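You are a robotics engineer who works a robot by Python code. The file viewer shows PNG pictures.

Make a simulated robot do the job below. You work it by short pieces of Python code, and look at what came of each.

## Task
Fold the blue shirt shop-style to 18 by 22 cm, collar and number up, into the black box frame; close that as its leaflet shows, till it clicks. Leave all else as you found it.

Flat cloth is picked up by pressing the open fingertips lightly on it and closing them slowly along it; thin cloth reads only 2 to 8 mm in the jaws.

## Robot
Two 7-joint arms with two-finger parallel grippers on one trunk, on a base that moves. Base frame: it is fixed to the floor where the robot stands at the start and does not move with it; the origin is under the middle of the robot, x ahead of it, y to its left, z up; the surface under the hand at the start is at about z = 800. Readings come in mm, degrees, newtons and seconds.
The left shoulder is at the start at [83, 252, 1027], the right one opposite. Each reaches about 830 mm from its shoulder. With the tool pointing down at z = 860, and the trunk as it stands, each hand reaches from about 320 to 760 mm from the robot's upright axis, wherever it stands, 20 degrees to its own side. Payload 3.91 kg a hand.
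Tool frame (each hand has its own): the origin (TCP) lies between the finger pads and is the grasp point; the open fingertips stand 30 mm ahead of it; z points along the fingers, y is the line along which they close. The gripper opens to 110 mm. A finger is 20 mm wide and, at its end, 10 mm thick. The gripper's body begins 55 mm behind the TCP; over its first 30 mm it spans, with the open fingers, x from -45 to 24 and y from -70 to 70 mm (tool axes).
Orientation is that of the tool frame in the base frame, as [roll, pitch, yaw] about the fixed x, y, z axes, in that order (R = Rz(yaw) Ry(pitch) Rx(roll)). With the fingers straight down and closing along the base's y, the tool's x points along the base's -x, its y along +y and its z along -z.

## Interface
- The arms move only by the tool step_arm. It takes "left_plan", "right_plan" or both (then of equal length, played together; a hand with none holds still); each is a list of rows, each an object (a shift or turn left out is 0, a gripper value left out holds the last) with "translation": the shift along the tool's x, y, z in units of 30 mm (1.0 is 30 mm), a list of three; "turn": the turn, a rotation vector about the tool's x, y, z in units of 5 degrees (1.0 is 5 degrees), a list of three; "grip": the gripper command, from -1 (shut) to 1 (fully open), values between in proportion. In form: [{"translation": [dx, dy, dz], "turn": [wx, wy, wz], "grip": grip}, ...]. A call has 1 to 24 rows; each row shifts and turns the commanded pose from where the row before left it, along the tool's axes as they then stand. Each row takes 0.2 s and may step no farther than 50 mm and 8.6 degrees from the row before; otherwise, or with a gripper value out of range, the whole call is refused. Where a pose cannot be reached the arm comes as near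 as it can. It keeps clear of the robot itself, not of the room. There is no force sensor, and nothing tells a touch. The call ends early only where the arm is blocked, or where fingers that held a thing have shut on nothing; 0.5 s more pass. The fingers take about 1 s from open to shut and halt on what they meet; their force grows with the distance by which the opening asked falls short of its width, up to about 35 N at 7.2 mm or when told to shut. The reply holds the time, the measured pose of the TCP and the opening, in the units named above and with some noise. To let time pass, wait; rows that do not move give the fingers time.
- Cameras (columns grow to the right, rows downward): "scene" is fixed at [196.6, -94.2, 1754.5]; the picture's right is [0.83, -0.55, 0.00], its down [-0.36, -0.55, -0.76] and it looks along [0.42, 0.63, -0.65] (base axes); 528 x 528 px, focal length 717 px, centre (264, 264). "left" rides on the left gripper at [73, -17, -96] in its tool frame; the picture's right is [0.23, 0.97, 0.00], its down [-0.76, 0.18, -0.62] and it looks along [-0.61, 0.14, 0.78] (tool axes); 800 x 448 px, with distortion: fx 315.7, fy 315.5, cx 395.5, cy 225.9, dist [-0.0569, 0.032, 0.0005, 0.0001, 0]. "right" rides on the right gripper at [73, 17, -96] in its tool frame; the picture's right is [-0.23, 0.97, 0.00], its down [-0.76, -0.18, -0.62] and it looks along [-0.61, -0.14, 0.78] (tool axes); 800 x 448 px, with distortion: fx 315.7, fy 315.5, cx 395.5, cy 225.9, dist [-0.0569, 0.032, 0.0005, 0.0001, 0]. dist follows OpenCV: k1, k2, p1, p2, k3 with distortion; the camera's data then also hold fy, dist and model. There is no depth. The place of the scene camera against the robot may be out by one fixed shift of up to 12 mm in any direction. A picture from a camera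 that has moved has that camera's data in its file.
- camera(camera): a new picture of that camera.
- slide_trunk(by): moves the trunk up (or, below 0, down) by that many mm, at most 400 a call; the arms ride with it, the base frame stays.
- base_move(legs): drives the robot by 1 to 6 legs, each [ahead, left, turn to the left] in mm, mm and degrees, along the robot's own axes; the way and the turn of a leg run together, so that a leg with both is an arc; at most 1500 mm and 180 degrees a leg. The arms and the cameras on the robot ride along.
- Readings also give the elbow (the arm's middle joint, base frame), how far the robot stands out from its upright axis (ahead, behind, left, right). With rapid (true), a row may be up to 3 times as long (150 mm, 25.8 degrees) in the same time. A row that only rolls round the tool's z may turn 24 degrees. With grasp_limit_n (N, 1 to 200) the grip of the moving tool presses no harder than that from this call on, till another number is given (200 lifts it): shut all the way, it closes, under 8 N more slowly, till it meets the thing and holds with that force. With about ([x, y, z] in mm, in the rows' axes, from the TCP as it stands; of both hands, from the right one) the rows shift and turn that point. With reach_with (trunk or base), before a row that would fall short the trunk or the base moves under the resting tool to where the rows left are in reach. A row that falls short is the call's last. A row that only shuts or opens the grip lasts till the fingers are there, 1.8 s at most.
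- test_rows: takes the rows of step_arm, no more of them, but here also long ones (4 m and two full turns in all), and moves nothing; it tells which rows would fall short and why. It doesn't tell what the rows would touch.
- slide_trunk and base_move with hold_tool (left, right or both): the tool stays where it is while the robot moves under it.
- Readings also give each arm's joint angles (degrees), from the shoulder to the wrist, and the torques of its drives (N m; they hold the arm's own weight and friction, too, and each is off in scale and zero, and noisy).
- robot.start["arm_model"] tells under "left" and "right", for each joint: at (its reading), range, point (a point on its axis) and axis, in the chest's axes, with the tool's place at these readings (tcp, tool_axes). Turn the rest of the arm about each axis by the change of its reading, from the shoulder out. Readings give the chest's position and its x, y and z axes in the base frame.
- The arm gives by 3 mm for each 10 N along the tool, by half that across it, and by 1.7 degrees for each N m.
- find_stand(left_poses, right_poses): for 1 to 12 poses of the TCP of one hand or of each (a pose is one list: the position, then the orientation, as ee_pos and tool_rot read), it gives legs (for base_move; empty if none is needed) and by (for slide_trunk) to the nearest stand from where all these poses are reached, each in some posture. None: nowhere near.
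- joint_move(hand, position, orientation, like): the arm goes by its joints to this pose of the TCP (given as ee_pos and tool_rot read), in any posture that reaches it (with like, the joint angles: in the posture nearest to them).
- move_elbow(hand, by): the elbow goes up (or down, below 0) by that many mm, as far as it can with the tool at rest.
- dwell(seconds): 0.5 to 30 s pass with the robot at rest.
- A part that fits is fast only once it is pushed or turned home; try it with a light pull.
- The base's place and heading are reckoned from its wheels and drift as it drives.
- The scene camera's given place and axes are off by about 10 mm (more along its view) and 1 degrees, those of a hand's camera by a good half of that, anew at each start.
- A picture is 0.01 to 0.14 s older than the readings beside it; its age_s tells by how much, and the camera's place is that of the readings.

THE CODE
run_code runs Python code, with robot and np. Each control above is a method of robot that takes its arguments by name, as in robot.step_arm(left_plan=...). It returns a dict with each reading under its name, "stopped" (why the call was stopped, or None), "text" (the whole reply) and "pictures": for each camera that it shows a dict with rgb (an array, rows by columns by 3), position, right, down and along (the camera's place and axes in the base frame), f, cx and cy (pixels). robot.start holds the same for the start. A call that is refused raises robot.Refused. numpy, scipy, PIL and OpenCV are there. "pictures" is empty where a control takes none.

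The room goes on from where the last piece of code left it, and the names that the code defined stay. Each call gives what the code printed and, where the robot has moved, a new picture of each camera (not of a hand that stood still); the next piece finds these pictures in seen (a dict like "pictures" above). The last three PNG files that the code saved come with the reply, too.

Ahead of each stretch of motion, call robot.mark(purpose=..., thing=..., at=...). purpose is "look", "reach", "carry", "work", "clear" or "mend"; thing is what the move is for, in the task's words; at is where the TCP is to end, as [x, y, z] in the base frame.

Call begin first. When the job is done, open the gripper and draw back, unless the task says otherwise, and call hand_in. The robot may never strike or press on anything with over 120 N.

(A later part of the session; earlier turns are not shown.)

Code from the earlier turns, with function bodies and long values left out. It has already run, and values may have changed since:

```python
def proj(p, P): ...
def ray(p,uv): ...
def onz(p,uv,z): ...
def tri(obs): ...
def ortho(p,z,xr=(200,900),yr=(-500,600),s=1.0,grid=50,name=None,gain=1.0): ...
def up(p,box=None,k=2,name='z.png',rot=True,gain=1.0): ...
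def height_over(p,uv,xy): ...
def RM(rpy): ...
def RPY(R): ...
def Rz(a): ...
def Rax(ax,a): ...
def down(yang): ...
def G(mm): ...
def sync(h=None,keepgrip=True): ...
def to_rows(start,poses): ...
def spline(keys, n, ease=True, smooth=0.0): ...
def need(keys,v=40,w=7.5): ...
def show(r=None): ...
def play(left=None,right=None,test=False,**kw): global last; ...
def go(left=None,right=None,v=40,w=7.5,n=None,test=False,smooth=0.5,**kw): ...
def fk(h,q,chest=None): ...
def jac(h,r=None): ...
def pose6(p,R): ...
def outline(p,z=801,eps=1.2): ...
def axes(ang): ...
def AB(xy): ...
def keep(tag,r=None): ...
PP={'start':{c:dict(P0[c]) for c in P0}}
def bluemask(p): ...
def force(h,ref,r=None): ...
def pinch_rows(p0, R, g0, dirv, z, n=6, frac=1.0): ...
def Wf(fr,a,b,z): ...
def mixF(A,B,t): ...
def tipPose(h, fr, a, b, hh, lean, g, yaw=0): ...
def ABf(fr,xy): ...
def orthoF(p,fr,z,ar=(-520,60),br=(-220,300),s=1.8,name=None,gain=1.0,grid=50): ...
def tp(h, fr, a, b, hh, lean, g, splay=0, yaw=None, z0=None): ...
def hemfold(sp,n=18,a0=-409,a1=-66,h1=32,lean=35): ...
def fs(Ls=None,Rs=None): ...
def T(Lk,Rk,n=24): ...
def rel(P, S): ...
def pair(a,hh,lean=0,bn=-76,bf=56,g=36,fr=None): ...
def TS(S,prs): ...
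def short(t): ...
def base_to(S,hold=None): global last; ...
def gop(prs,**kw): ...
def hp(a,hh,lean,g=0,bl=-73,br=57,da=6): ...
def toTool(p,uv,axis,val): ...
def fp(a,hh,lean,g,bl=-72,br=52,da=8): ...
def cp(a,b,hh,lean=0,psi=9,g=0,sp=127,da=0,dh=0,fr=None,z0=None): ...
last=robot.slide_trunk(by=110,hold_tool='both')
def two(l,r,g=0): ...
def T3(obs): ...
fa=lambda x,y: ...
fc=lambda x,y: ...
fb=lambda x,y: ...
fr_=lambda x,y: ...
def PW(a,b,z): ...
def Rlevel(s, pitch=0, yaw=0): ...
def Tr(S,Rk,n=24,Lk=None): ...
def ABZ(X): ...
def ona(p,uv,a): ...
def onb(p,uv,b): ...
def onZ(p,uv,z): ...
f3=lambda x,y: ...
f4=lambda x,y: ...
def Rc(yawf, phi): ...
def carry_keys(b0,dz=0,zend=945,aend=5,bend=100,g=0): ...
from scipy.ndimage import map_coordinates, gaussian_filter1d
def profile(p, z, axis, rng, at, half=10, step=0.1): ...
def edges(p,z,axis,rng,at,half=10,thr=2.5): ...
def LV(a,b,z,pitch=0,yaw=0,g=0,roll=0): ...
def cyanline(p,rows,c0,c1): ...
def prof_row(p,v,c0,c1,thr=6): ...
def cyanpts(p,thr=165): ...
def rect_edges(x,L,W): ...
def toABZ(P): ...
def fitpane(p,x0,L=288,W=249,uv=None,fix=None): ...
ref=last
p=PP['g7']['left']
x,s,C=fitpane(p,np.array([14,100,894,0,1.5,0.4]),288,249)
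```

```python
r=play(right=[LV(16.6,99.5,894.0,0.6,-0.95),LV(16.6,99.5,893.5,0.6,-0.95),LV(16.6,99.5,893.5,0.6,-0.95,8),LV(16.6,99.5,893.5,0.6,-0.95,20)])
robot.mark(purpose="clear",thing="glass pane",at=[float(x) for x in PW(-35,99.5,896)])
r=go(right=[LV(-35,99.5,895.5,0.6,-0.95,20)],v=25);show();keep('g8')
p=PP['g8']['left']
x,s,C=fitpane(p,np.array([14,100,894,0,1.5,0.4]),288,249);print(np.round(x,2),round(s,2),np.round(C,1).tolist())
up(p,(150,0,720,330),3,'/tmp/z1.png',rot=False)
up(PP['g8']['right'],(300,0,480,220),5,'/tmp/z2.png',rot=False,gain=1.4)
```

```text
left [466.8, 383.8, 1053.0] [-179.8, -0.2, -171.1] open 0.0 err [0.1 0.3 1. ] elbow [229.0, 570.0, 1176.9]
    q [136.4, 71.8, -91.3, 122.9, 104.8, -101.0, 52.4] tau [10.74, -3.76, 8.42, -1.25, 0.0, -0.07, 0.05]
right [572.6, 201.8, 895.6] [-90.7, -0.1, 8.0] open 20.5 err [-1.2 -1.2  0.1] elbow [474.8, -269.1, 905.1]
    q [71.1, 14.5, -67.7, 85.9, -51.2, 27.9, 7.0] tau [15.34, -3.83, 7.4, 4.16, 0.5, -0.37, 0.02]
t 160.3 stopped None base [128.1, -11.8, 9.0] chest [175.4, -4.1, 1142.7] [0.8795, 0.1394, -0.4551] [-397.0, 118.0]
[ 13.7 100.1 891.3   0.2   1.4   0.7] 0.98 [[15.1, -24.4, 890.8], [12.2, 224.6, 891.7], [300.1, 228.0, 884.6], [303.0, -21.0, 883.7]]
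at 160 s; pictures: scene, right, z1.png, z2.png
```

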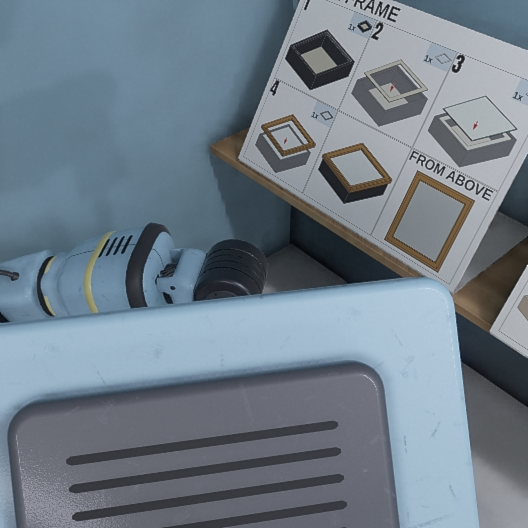

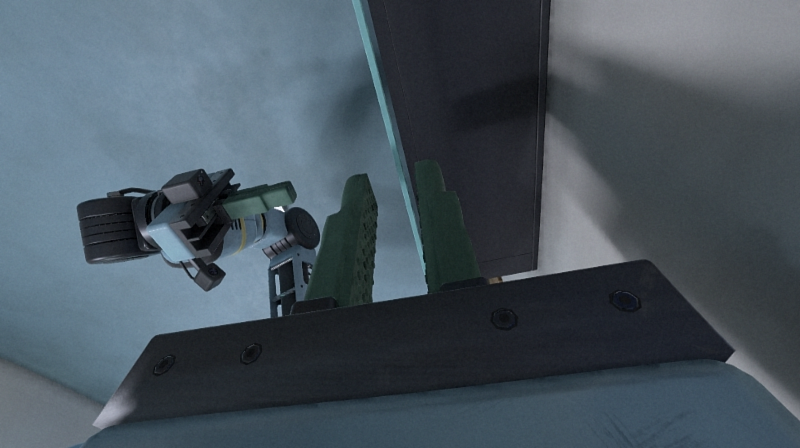

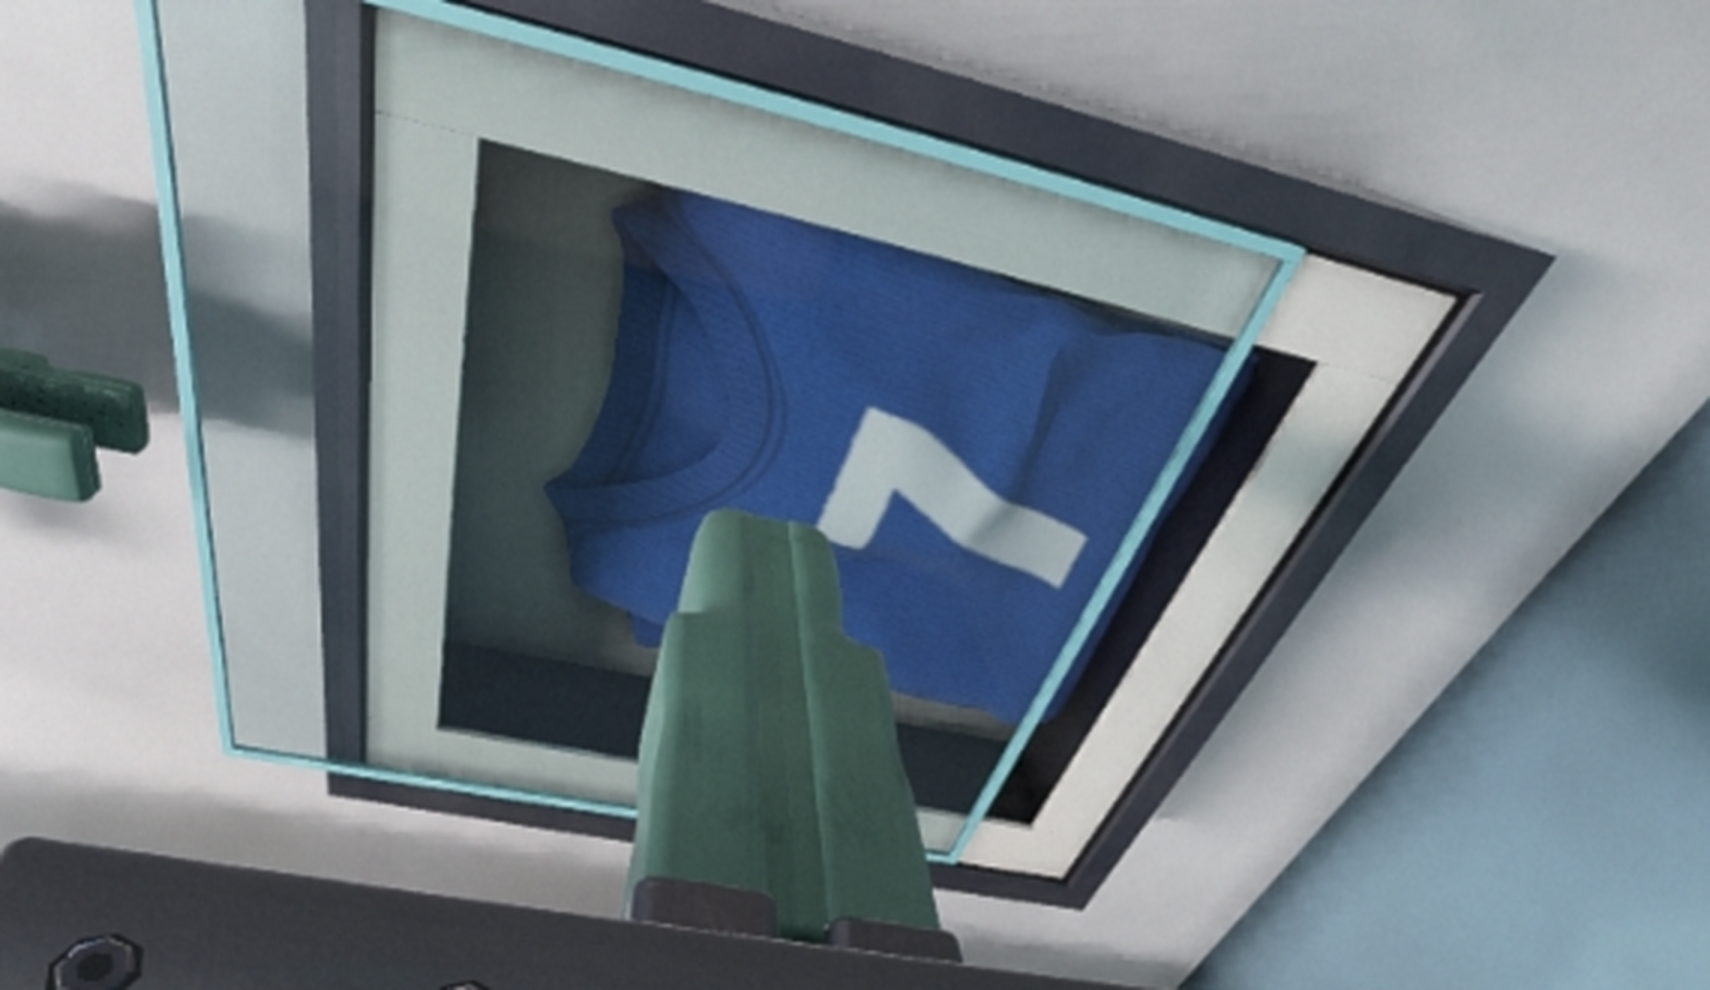

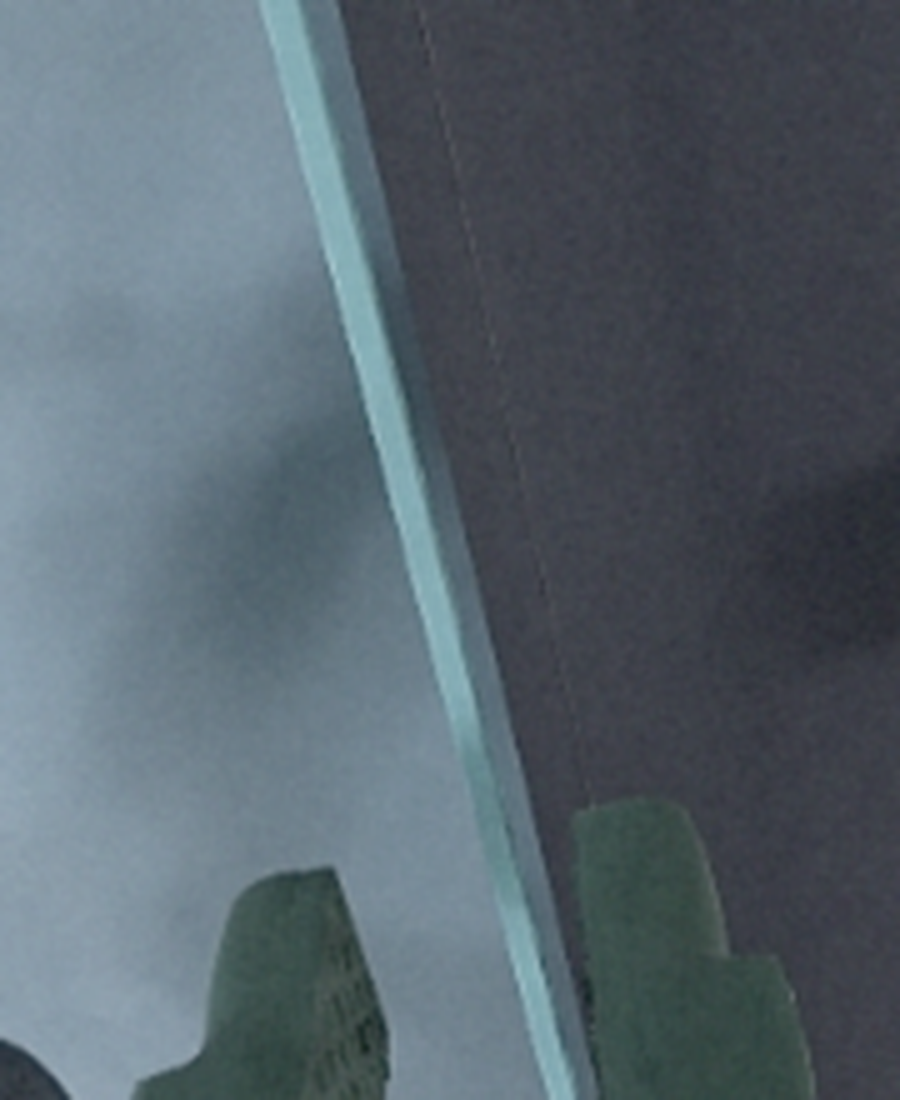

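```python
p=PP['g1']['left'];q=PP['g8']['left']
def prof2(p,z,axis,rng,at,half=6,ch=None):
    t=np.arange(rng[0],rng[1],0.1);o=np.linspace(at-half,at+half,13);G=[]
    from scipy.ndimage import map_coordinates
    im=p['rgb'].astype(float);im=im.mean(2) if ch is None else im@np.array(ch,float)
    for k in o:
        P=np.array([PW(x,k,z) if axis=='a' else PW(k,x,z) for x in t]);uv=proj(p,P)
        G.append(map_coordinates(im,[uv[:,1],uv[:,0]],order=1,mode='nearest'))
    return t,np.mean(G,0)
def ed2(p,z,axis,rng,at,half=6,thr=4,ch=None):
    t,g=prof2(p,z,axis,rng,at,half,ch);dg=gaussian_filter1d(g,4,order=1)*10;a=np.abs(dg)
    return [(round(float(t[i]),1),int(dg[i])) for i in range(3,len(t)-3) if a[i]>thr and a[i]>=a[i-1] and a[i]>a[i+1]]
for b in (10,100,190):
    print('b',b,'mat near',ed2(p,888,'a',(35,105),b),'far',ed2(p,888,'a',(310,385),b))
    print('     pane',ed2(q,888,'a',(0,30),b,ch=(-1,.5,.5)),ed2(q,888,'a',(285,315),b,ch=(-1,.5,.5)))
```

```text
b 10 mat near [(49.0, -74), (61.5, -41), (65.0, 83), (67.2, 16), (90.1, -98)] far [(323.3, 79), (349.9, -69), (353.2, 32), (356.2, -25), (368.1, 36)]
     pane [(11.1, 17), (15.9, -13)] [(297.2, 6), (302.9, -11)]
b 100 mat near [(48.2, -62), (60.4, -18), (63.7, 67), (89.0, -81)] far [(322.7, 75), (325.4, -10), (349.4, -63), (352.8, 22), (355.9, -12), (367.9, 29)]
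     pane [(9.7, 17), (14.1, -13)] [(302.1, -6), (306.6, -6)]
b 190 mat near [(47.1, -72), (59.7, -17), (62.7, 58), (87.8, -87)] far [(322.0, 67), (325.3, -4), (349.0, -55), (352.5, 14), (355.7, -7), (367.4, 49)]
     pane [(8.3, 15), (12.9, -12)] [(295.3, 10), (301.5, -11)]
at 160 s; pictures: none, as the robot has not moved
```

```python
robot.mark(purpose="reach",thing="glass pane",at=[float(x) for x in PW(85,101,921)])
r=go(left=[(PW(92,94,965),down(99),0),(PW(85,101,924),down(99),0)],v=35);show();keep('g9');ref9=last
up(PP['g9']['left'],(250,60,550,260),5,'/tmp/z1.png',rot=False,gain=1.2)
up(PP['g9']['right'],(300,0,480,300),4,'/tmp/z2.png',rot=False,gain=1.4)
```

```text
left [556.2, 322.2, 924.4] [-179.8, -0.3, -171.0] open 0.0 err [-0.3  0.4  0.4] elbow [331.0, 530.9, 1145.0]
    q [122.8, 54.1, -99.4, 111.6, 91.4, -84.2, 57.2] tau [15.07, -0.32, 9.07, 0.44, -0.08, 0.05, 0.07]
right [572.8, 201.8, 895.7] [-90.7, -0.1, 8.0] open 20.5 err [-1.  -1.2  0.2] elbow [478.0, -270.1, 903.1]
    q [71.9, 14.8, -68.1, 86.7, -51.4, 27.4, 7.8] tau [15.49, -4.17, 7.42, 4.04, 0.41, -0.4, 0.07]
t 162.1 stopped None base [128.1, -11.8, 9.0] chest [176.4, -4.2, 1138.6] [0.8766, 0.139, -0.4607] [-397.0, 118.0]
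at 162 s; pictures: scene, left, z1.png, z2.png
```

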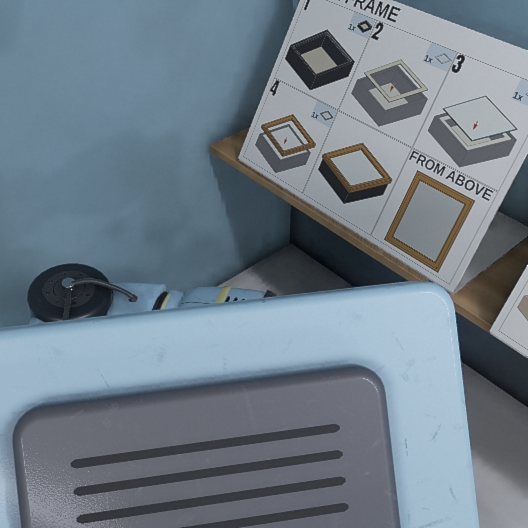

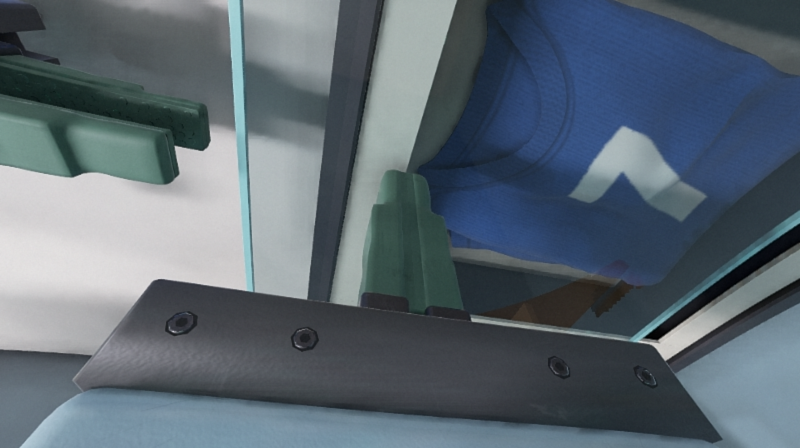

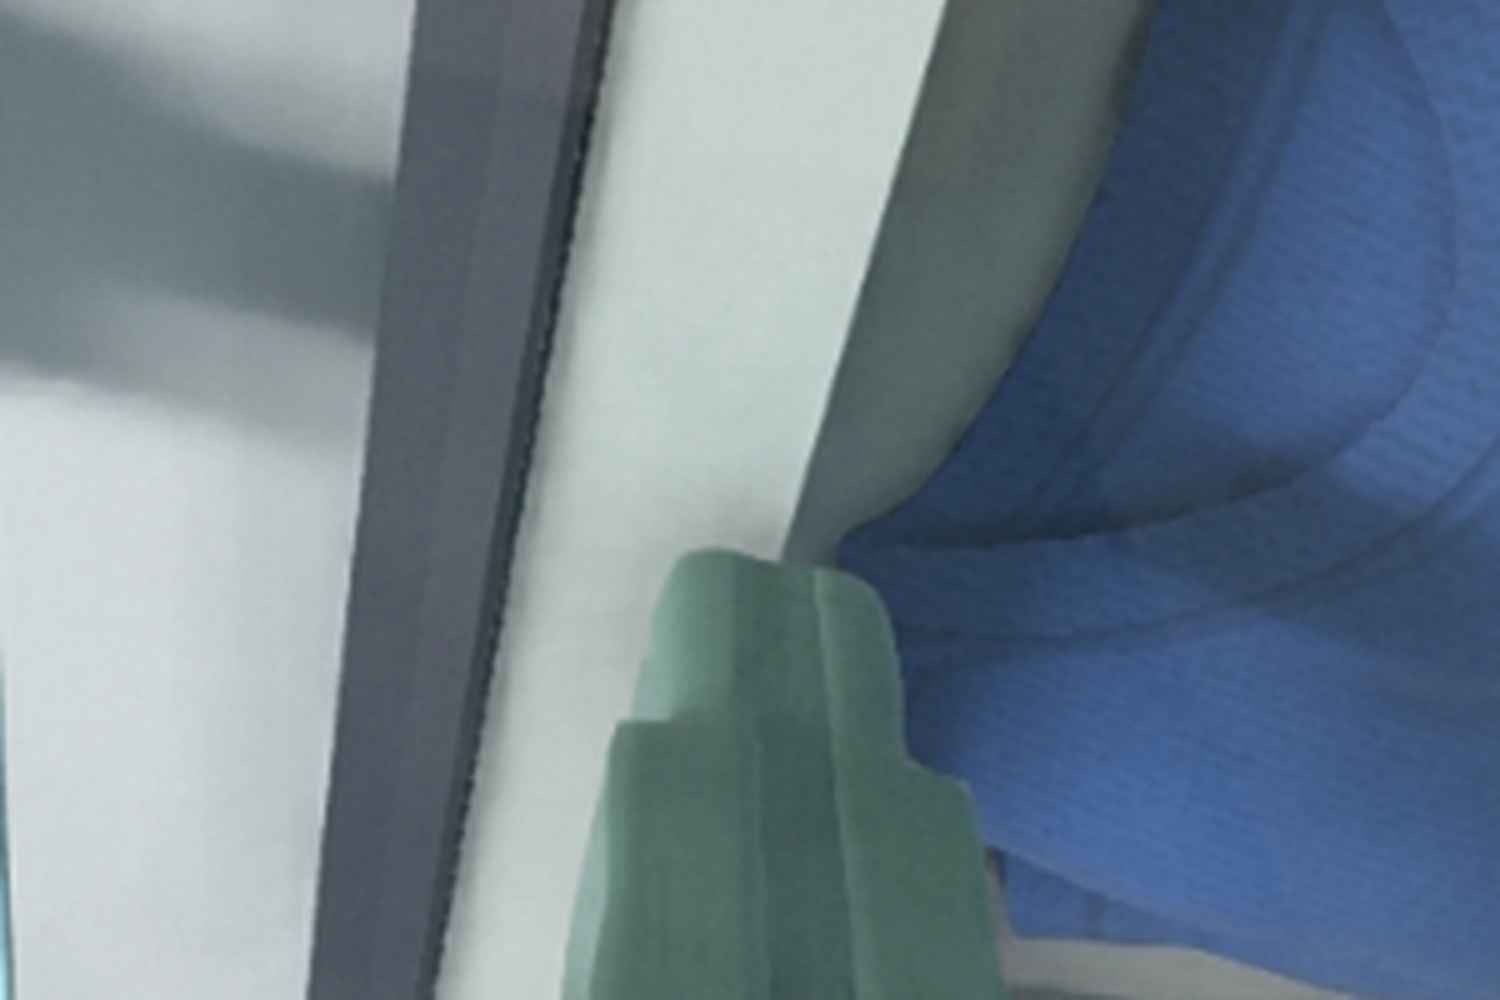

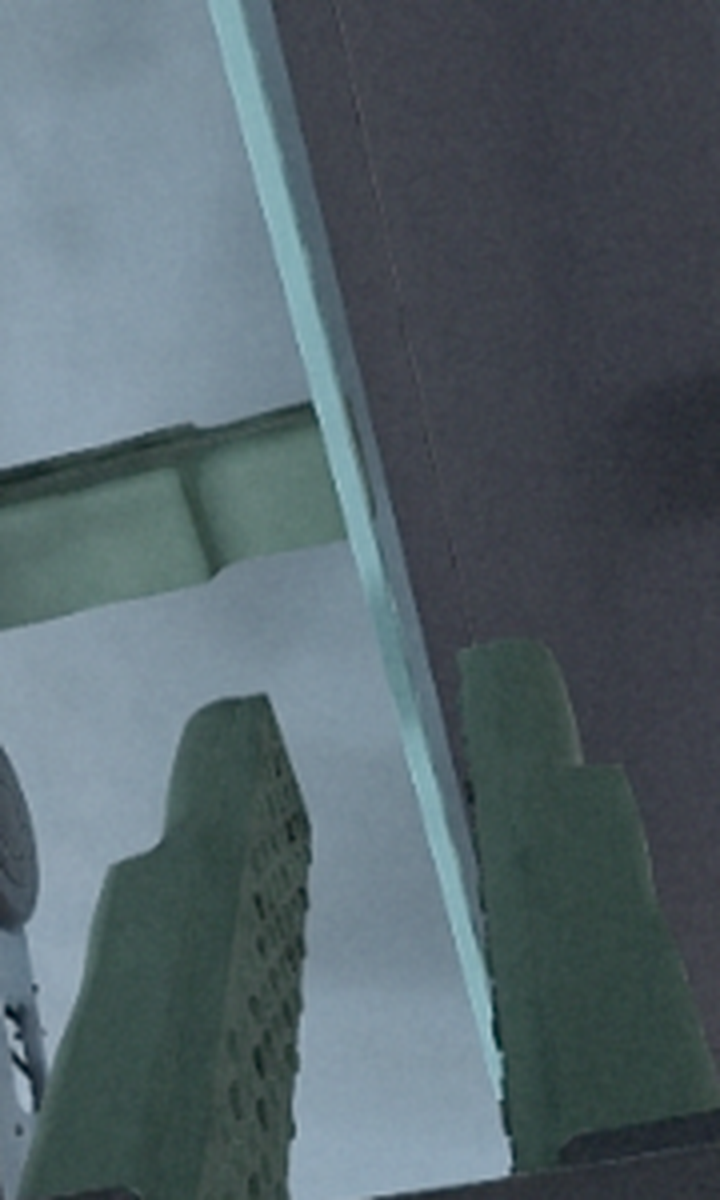

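```python
pr=PP['g9']['right']
for uv_,a in (((300+313/4,400/4),15),((300+340/4,400/4),15),((300+375/4,512/4),80),((300+357/4,430/4),80),((300+212/4,575/4),72),((300+178/4,470/4),72),((300+405/4,512/4),50)):
    print(uv_,a,np.round(ona(pr,uv_,a),1))
up(pr,(360,85,410,150),14,'/tmp/z1.png',rot=False,gain=1.5)
```

```text
(378.25, 100.0) 15 [ 15.  130.5 895. ]
(385.0, 100.0) 15 [ 15.  129.8 892. ]
(393.75, 128.0) 80 [ 80.   92.8 896.5]
(389.25, 107.5) 80 [ 80.  107.2 896.2]
(353.0, 143.75) 72 [ 72.   91.3 925.6]
(344.5, 117.5) 72 [ 72.  109.9 925.5]
(401.25, 128.0) 50 [ 50.  102.5 889.7]
at 162 s; pictures: z1.png
```

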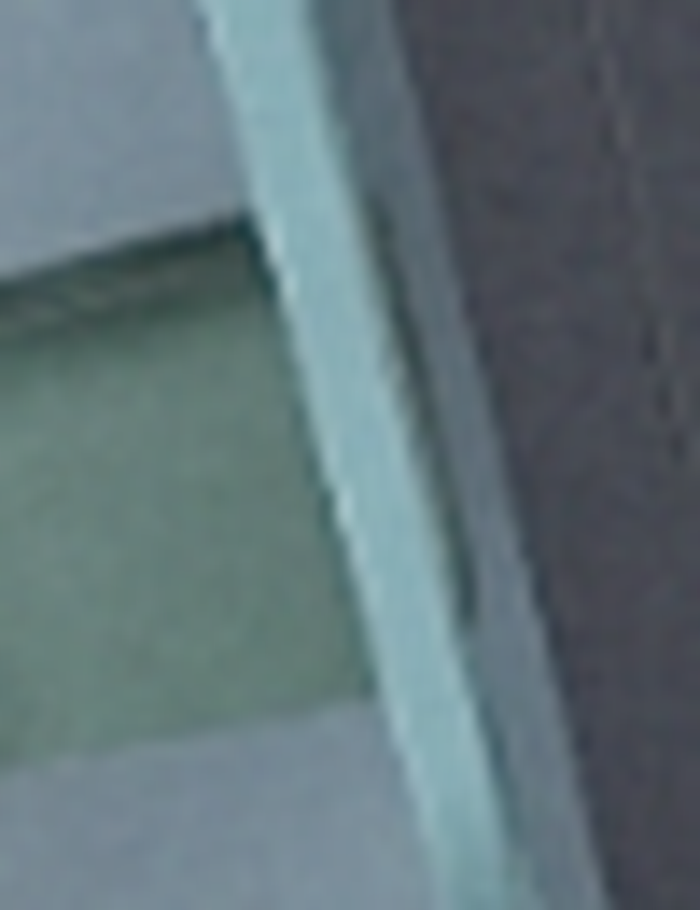

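```python
robot.mark(purpose="work",thing="glass pane",at=[float(x) for x in PW(137,101.4,918)])
D=down(99)
rows=[(PW(85,101,920.5),D,0),(PW(85,101,918.3),D,0)]+[(PW(85+d,101+d*0.008,918.3-d*0.015),D,0) for d in (3,9,17,25,33,40,44)]
r=play(left=rows);show();keep('g10');print(force('left',ref9))
for t in ('g9','g10'):
    q=PP[t]['left'];print(t,ABZ(q['tcp']),[ed2(q,889,'a',(0,80),b,ch=(-1,.5,.5)) for b in (60,120)],ed2(q,888,'a',(35,75),60))
up(PP['g10']['left'],None,2,'/tmp/z1.png',rot=False,gain=1.2)
```

```text
left [550.6, 362.7, 921.8] [-179.3, 0.1, -171.2] open 0.0 err [ 0.7 -2.6  4.2] elbow [302.1, 546.1, 1143.9]
    q [121.9, 59.6, -99.9, 110.5, 90.7, -83.1, 50.5] tau [11.63, 1.69, 6.37, -1.28, -0.78, -0.93, 0.07]
right [572.4, 201.0, 895.5] [-90.7, -0.1, 8.0] open 20.5 err [-1.4 -2.   0. ] elbow [474.9, -269.1, 904.0]
    q [71.1, 14.5, -67.7, 85.9, -51.2, 27.9, 7.0] tau [16.2, -3.47, 6.74, 4.28, 0.42, -0.44, 0.1]
t 164.2 stopped None base [128.1, -11.9, 9.0] chest [175.2, -5.1, 1142.2] [0.8794, 0.1397, -0.4551] [-397.0, 118.0]
[-0.4 -5.5  8.2]
g9 [ 85.5 100.8 924.4] [[(12.8, 30), (17.5, -23)], [(12.1, 32), (16.5, -23), (77.9, 6)]] [(50.4, -79), (57.5, 4), (62.9, -23), (64.1, -7), (65.4, 68), (66.8, 33)]
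g10 [126.4 101.6 921.8] [[(39.6, 28), (44.2, -16)], [(39.1, 31), (43.6, -19)]] [(39.0, 43), (43.1, -111), (44.6, 77), (49.8, -60), (55.6, 4), (62.4, -37), (64.4, -6), (66.1, -5), (67.7, 109), (69.4, 9)]
at 164 s; pictures: scene, left, z1.png
```

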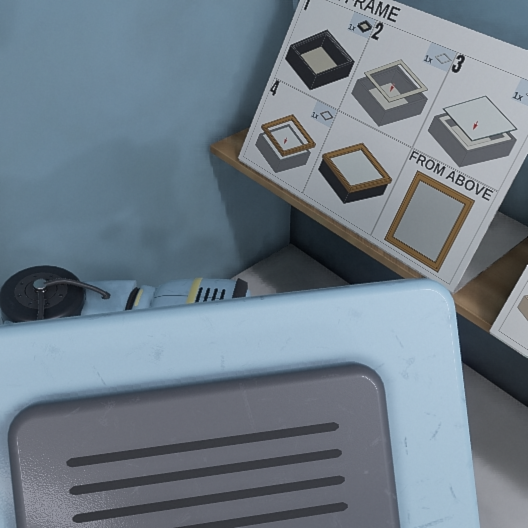

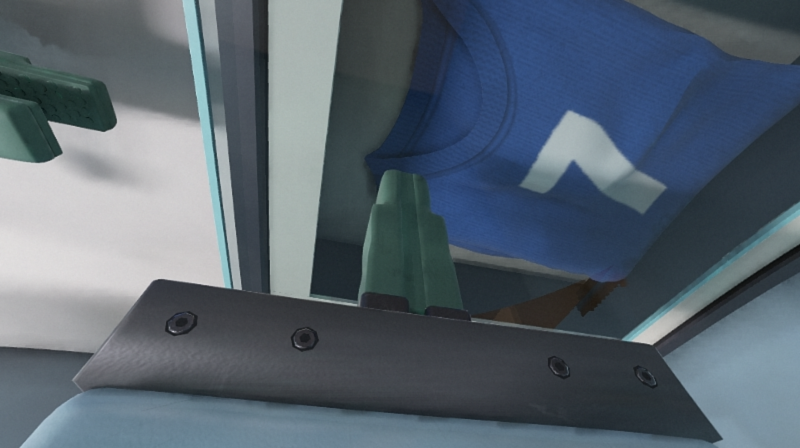

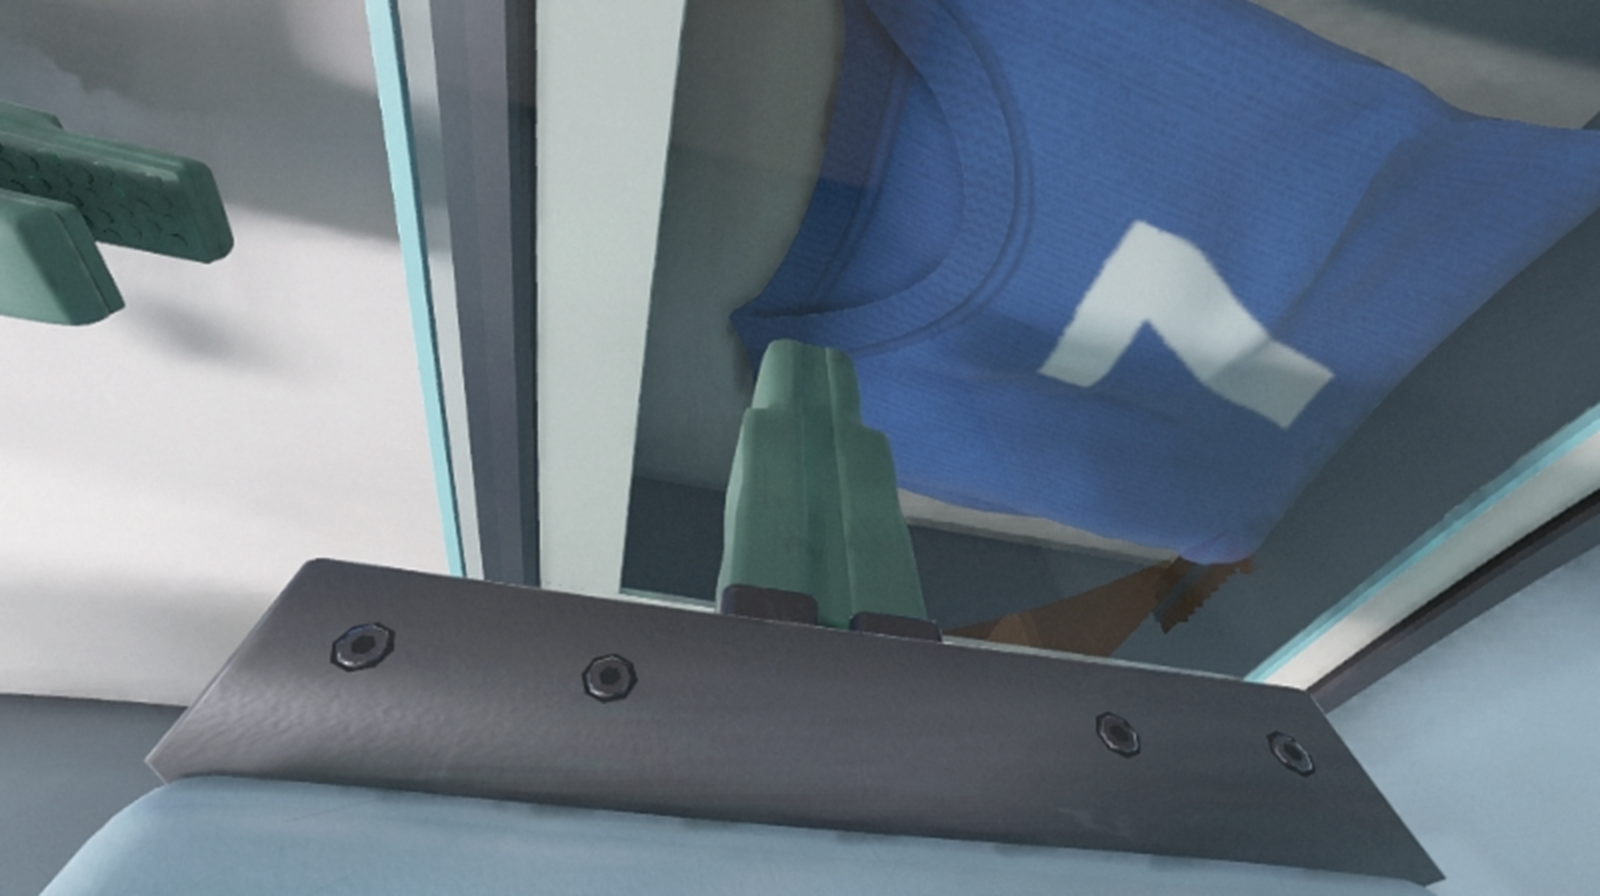

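```python
q=PP['g10']['left']
up(q,(600,170,800,380),6,'/tmp/z1.png',rot=False,gain=1.3)
up(PP['g9']['left'],(600,170,800,380),6,'/tmp/z2.png',rot=False,gain=1.3)
for t in ('g9','g10'):
    q=PP[t]['left']
    for b in (130,170,200):
        print(t,b,'cy',ed2(q,884,'a',(290,375),b,ch=(-1,.5,.5),thr=2),'gr',ed2(q,884,'a',(290,375),b,thr=3))
print(ABZ(q['position']))
```

```text
g9 130 cy [(298.6, 6), (303.5, 4), (307.7, -14), (327.0, 2), (351.7, -3), (363.6, 2)] gr [(298.7, 16), (303.7, 14), (307.6, -56), (321.4, 45), (327.0, 24), (351.5, -54), (354.2, 3), (358.7, 9), (363.5, 9)]
g9 170 cy [(298.4, 8), (303.2, 2), (307.7, -14), (321.5, -2), (374.2, 2)] gr [(298.5, 34), (303.5, 16), (307.6, -61), (318.5, -4), (321.6, 74), (324.4, -3), (326.8, 9), (351.6, -63), (354.5, 3), (358.8, 12), (374.4, 5)]
g9 200 cy [(298.9, 8), (307.8, -11), (374.2, 2)] gr [(298.7, 24), (303.4, 13), (307.7, -32), (317.8, 3), (321.9, 33), (326.3, 7), (351.7, -69), (354.8, 3), (359.0, 12), (374.4, 3)]
g10 130 cy [(326.3, 5), (330.8, 6), (334.7, -11), (354.1, -3), (364.2, 2)] gr [(326.3, 12), (331.1, 17), (350.6, -6), (354.3, -43), (359.6, 8), (363.9, 8)]
g10 170 cy [(326.3, 9), (330.6, 2), (334.8, -15)] gr [(326.2, 35), (331.1, 17), (334.9, 15), (350.5, -4), (354.5, -57), (359.6, 9)]
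g10 200 cy [(326.7, 6), (335.1, -9)] gr [(326.3, 21), (331.3, 7), (334.9, 6), (354.7, -38), (359.9, 9), (364.4, -3)]
[ 110.5   29.2 1017.2]
at 164 s; pictures: z1.png, z2.png
```

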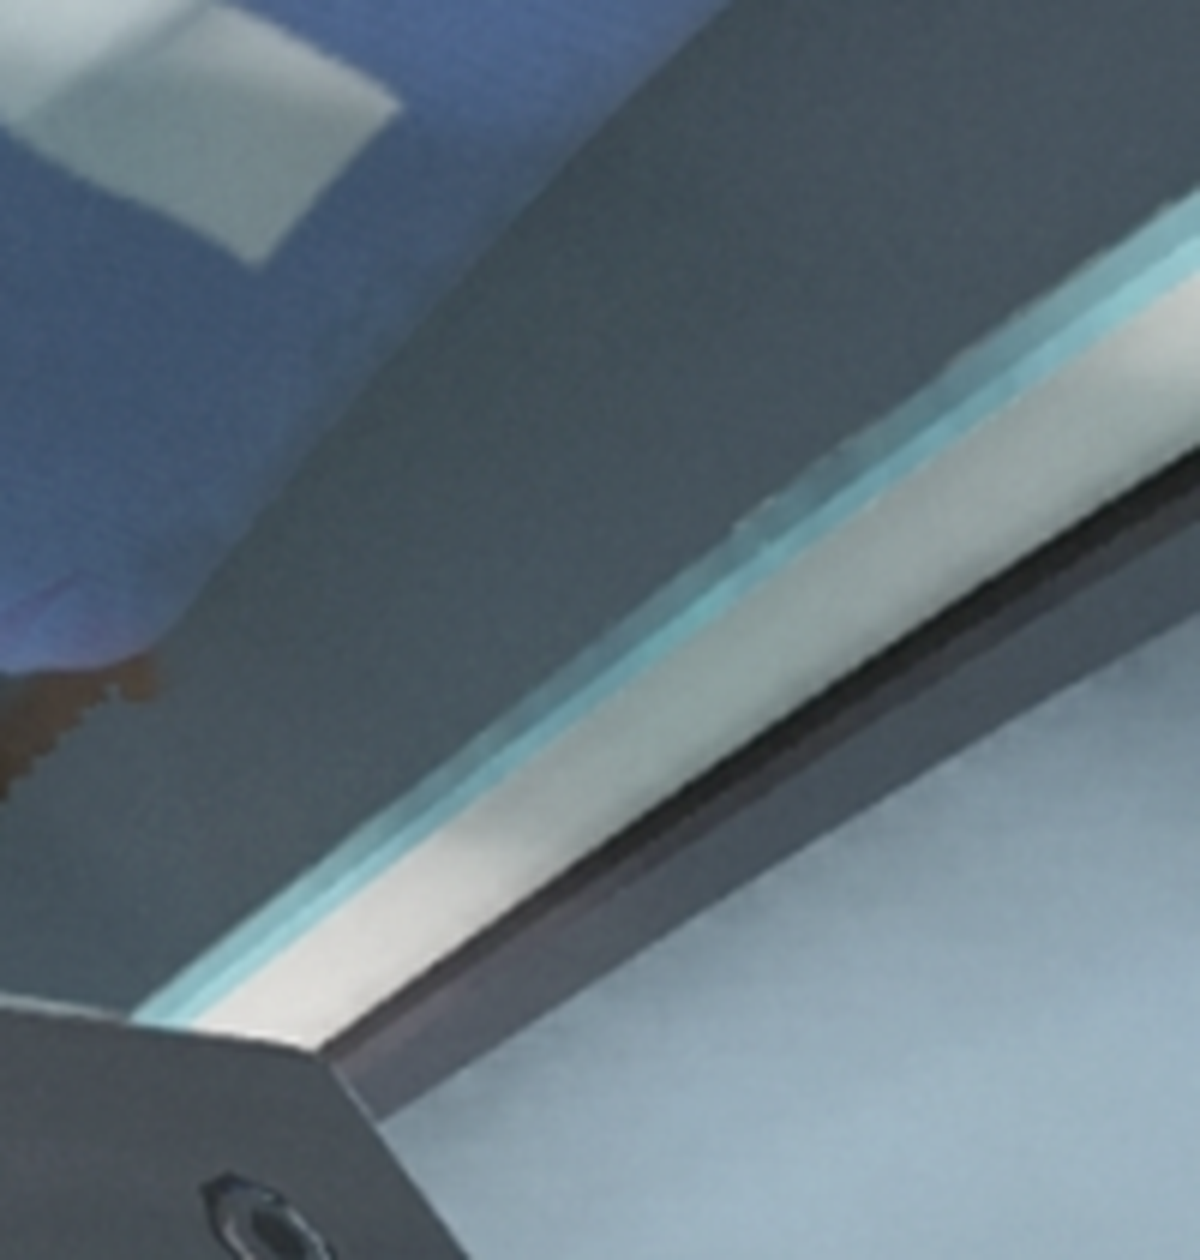

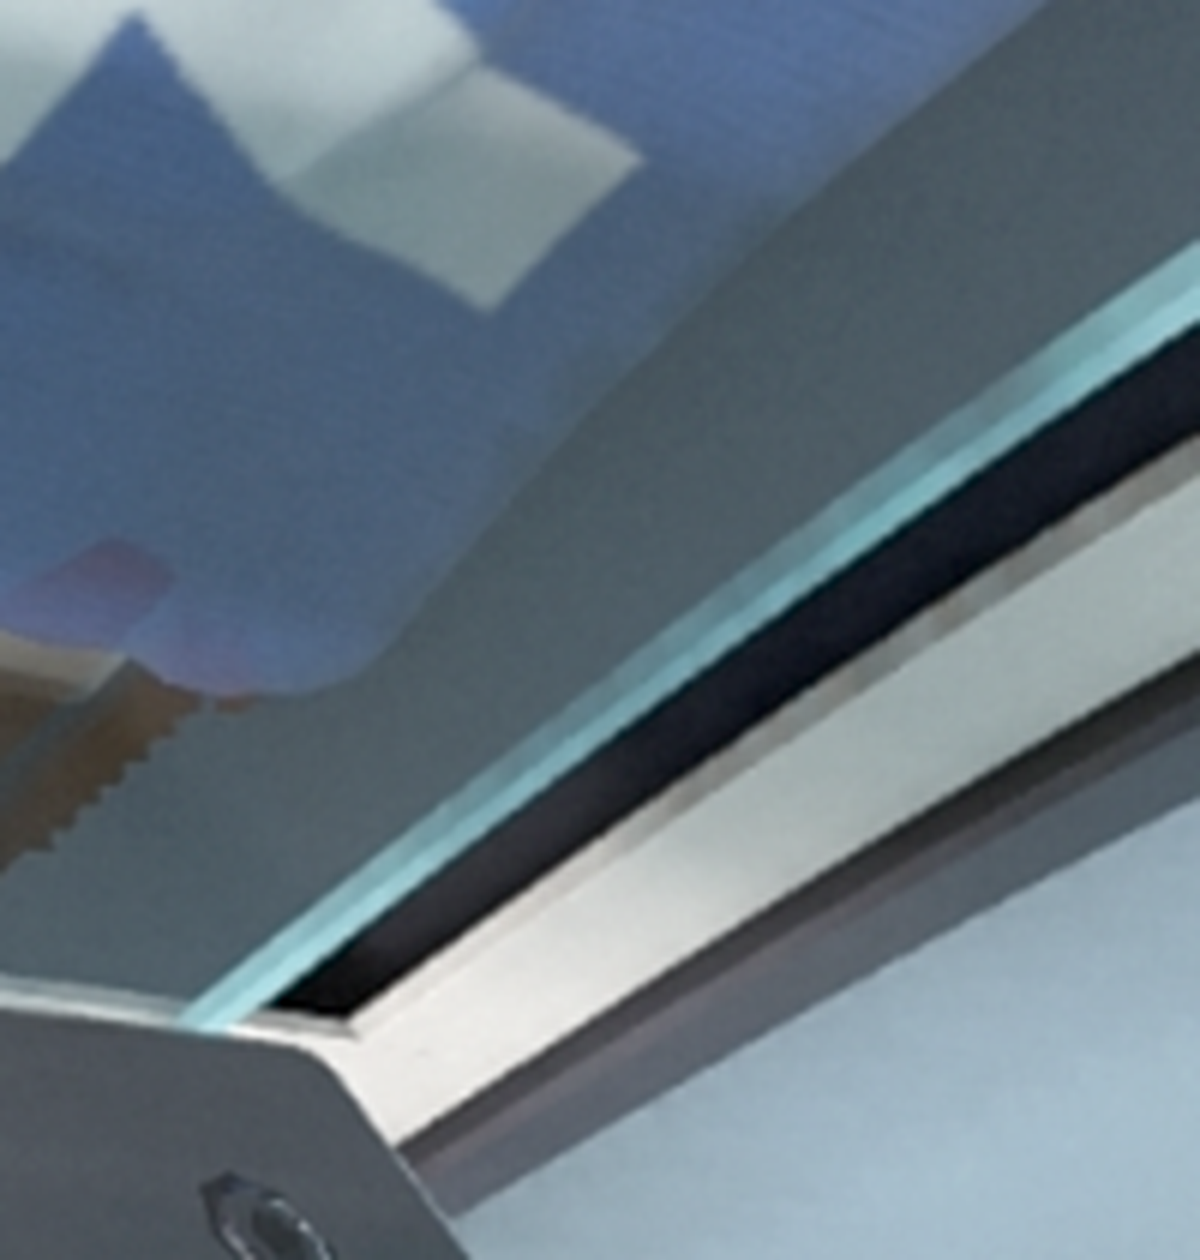

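```python
up(PP['g7']['left'],(200,120,290,190),12,'/tmp/z1.png',rot=False,gain=1.2)
up(PP['g9']['left'],(120,80,280,200),8,'/tmp/z2.png',rot=False,gain=1.2)
q=PP['g7']['left'];print('g7 TCP',ABZ(PP['g7']['right']['tcp']))
print(ed2(q,892,'a',(30,60),98.5,half=4,thr=2), ed2(q,888,'a',(30,60),130,half=4,thr=2))
q=PP['g9']['left'];print('g9 TCP',ABZ(PP['g9']['right']['tcp']))
print('lower',ed2(q,883.5,'a',(-15,25),98.5,half=4,thr=2),'upper',ed2(q,904,'a',(-15,5),98.5,half=4,thr=2))
```

```text
g7 TCP [ 15.4  98.5 895.1]
[(34.3, -3), (38.3, -12), (42.9, -9), (44.6, 3), (47.2, 77), (49.6, -69), (58.3, 2)] [(34.9, 2), (47.4, -71), (59.4, -6)]
g9 TCP [-36.   98.4 895.7]
lower [(-13.1, 2), (-8.5, 2), (-5.3, 4), (-1.7, 100), (0.4, 2), (9.9, 11), (10.9, -2), (12.3, 3), (14.1, -73), (15.4, 43)] upper [(-13.5, -22), (-9.1, 9), (-8.2, -14), (-6.0, 57), (-1.6, 2), (1.0, 2), (2.5, 2), (3.4, -2), (4.4, 3)]
at 164 s; pictures: z1.png, z2.png
```

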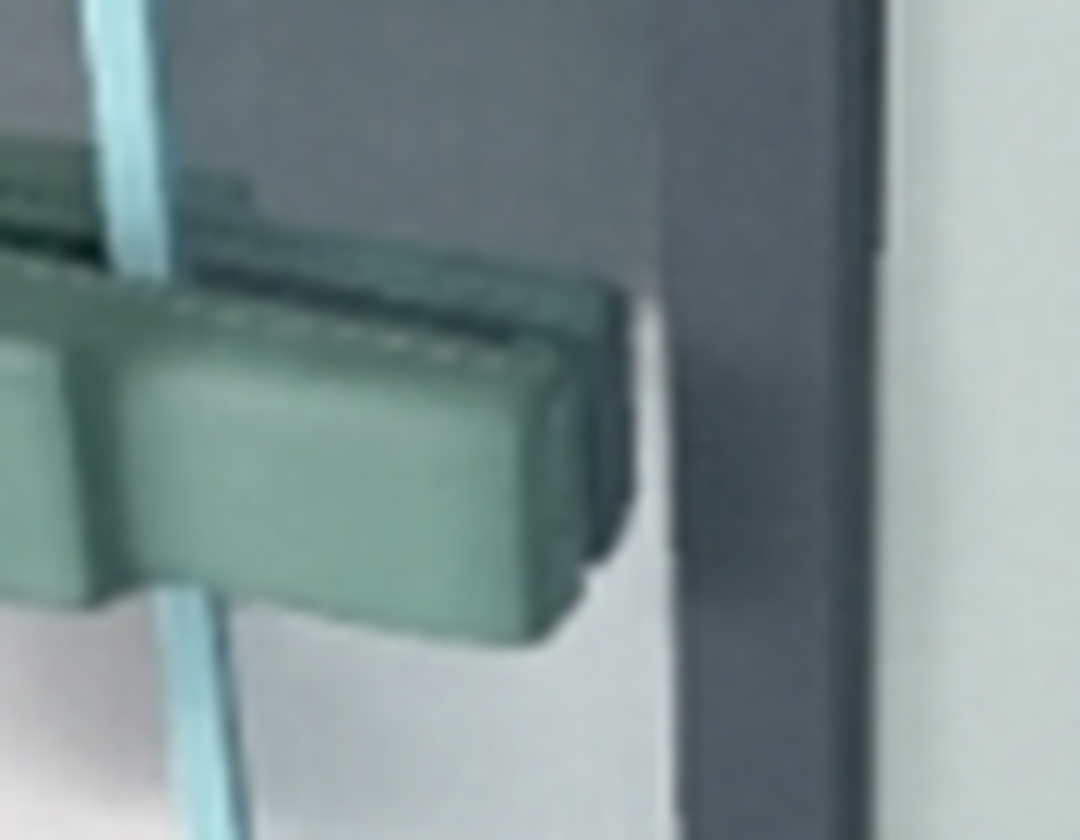

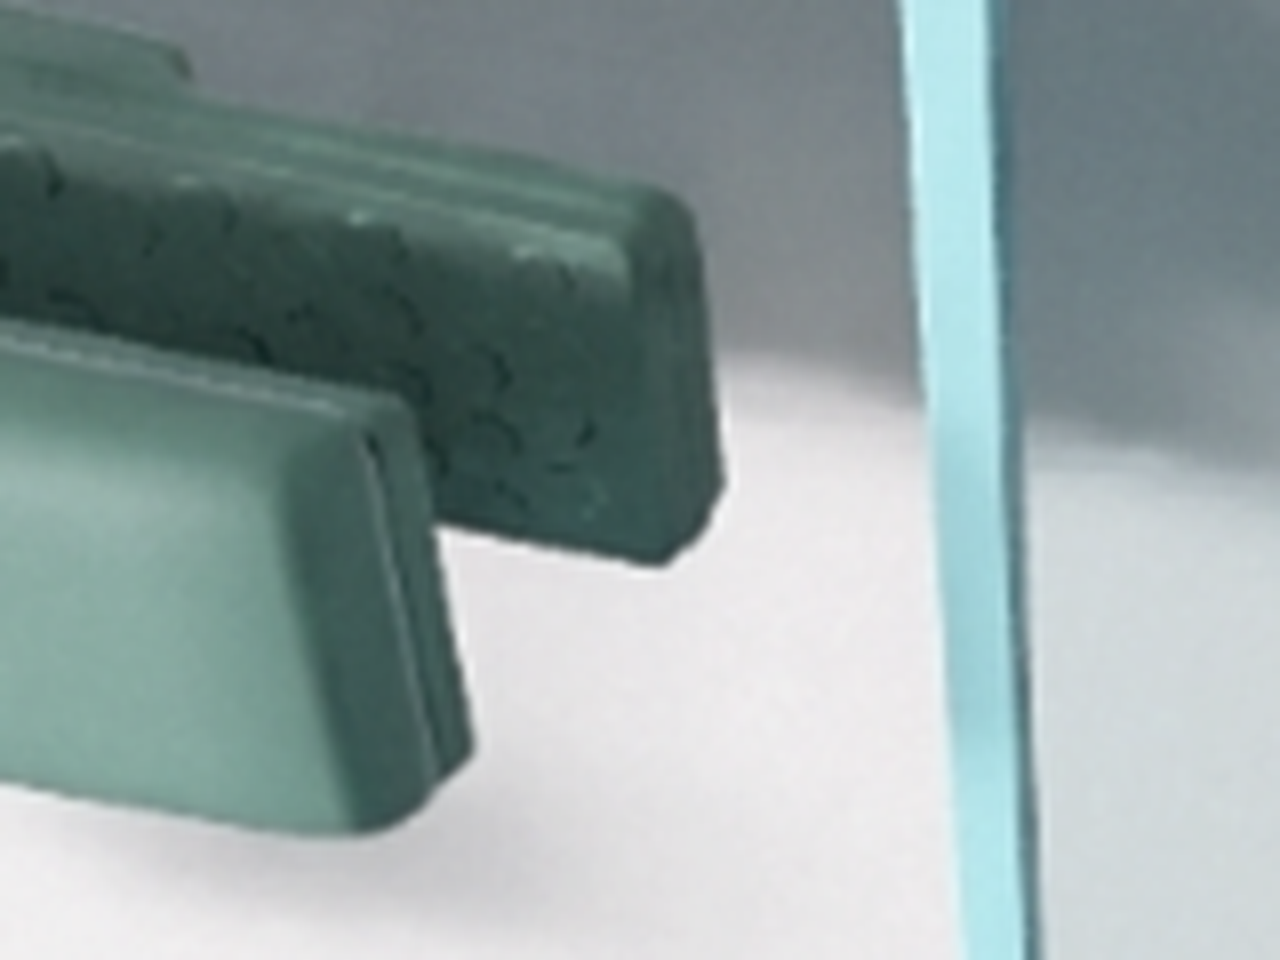

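```python
robot.mark(purpose="work",thing="glass pane",at=[float(x) for x in PW(153,101.5,917.3)])
Rr=[LV(a,100.5,z,0.6,-0.95,20) for a,z in ((-25,900),(-8,905),(6,906.5),(12,906.5),(16,906.5),(19.3,906.5))]
Lr=[(PW(129+d,101.35+d*0.008,917.64-d*0.015),D,0) for d in (0,0,0,0.5,4,8,13,18,22,24)]
r=play(left=Lr,right=Rr);show();keep('g11');print(force('left',ref9))
q=PP['g11']['left'];print(ABZ(q['tcp']),[ed2(q,889,'a',(30,80),b,ch=(-1,.5,.5)) for b in (60,130)],ed2(q,888,'a',(35,75),60))
for b in (130,170,200): print(b,'cy',ed2(q,884,'a',(290,375),b,ch=(-1,.5,.5),thr=2),'gr',ed2(q,884,'a',(290,375),b,thr=3))
up(q,None,2,'/tmp/z1.png',rot=False,gain=1.2)
```

```text
left [547.0, 386.8, 921.3] [-179.4, 0.1, -171.2] open 0.0 err [ 0.6 -2.2  4. ] elbow [287.1, 554.0, 1141.9]
    q [121.6, 62.5, -99.5, 109.6, 90.5, -83.5, 46.6] tau [11.9, 0.99, 6.59, -1.12, -0.76, -0.73, 0.11]
right [565.5, 253.9, 906.6] [-90.7, 0.0, 8.0] open 20.5 err [-0.7 -2.9  0.1] elbow [482.0, -222.1, 913.0]
    q [74.1, 6.7, -70.0, 79.9, -52.4, 25.2, 8.7] tau [16.49, -5.94, 7.42, 5.06, 0.39, -0.49, 0.09]
t 166.7 stopped None base [128.0, -11.8, 9.0] chest [175.3, -5.1, 1142.2] [0.8794, 0.1398, -0.4551] [-397.0, 118.0]
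[-1.1 -4.2  8. ]
[150.7 101.8 921.3] [[(44.9, 23), (49.4, -11), (50.7, -11)], [(44.1, 28), (48.3, -13)]] [(44.2, 84), (48.2, -106), (50.1, 29), (55.2, 5), (61.2, 5), (67.9, -47), (73.9, 115)]
130 cy [(290.7, -3), (332.3, 6), (336.5, 7), (340.4, -12), (360.7, -4), (365.1, 2)] gr [(290.6, -4), (332.3, 17), (336.7, 18), (357.2, -7), (360.4, -43), (365.2, 10), (369.5, 8)]
170 cy [(296.7, 5), (332.3, 10), (336.3, 2), (340.4, -17)] gr [(296.6, 7), (332.3, 43), (334.7, -3), (336.6, 17), (340.5, 15), (356.2, -4), (360.6, -62), (365.4, 8)]
200 cy [(332.5, 6), (340.7, -10)] gr [(332.3, 25), (336.7, 9), (340.6, 8), (360.9, -38), (365.5, 6)]
at 167 s; pictures: scene, right, left, z1.png
```

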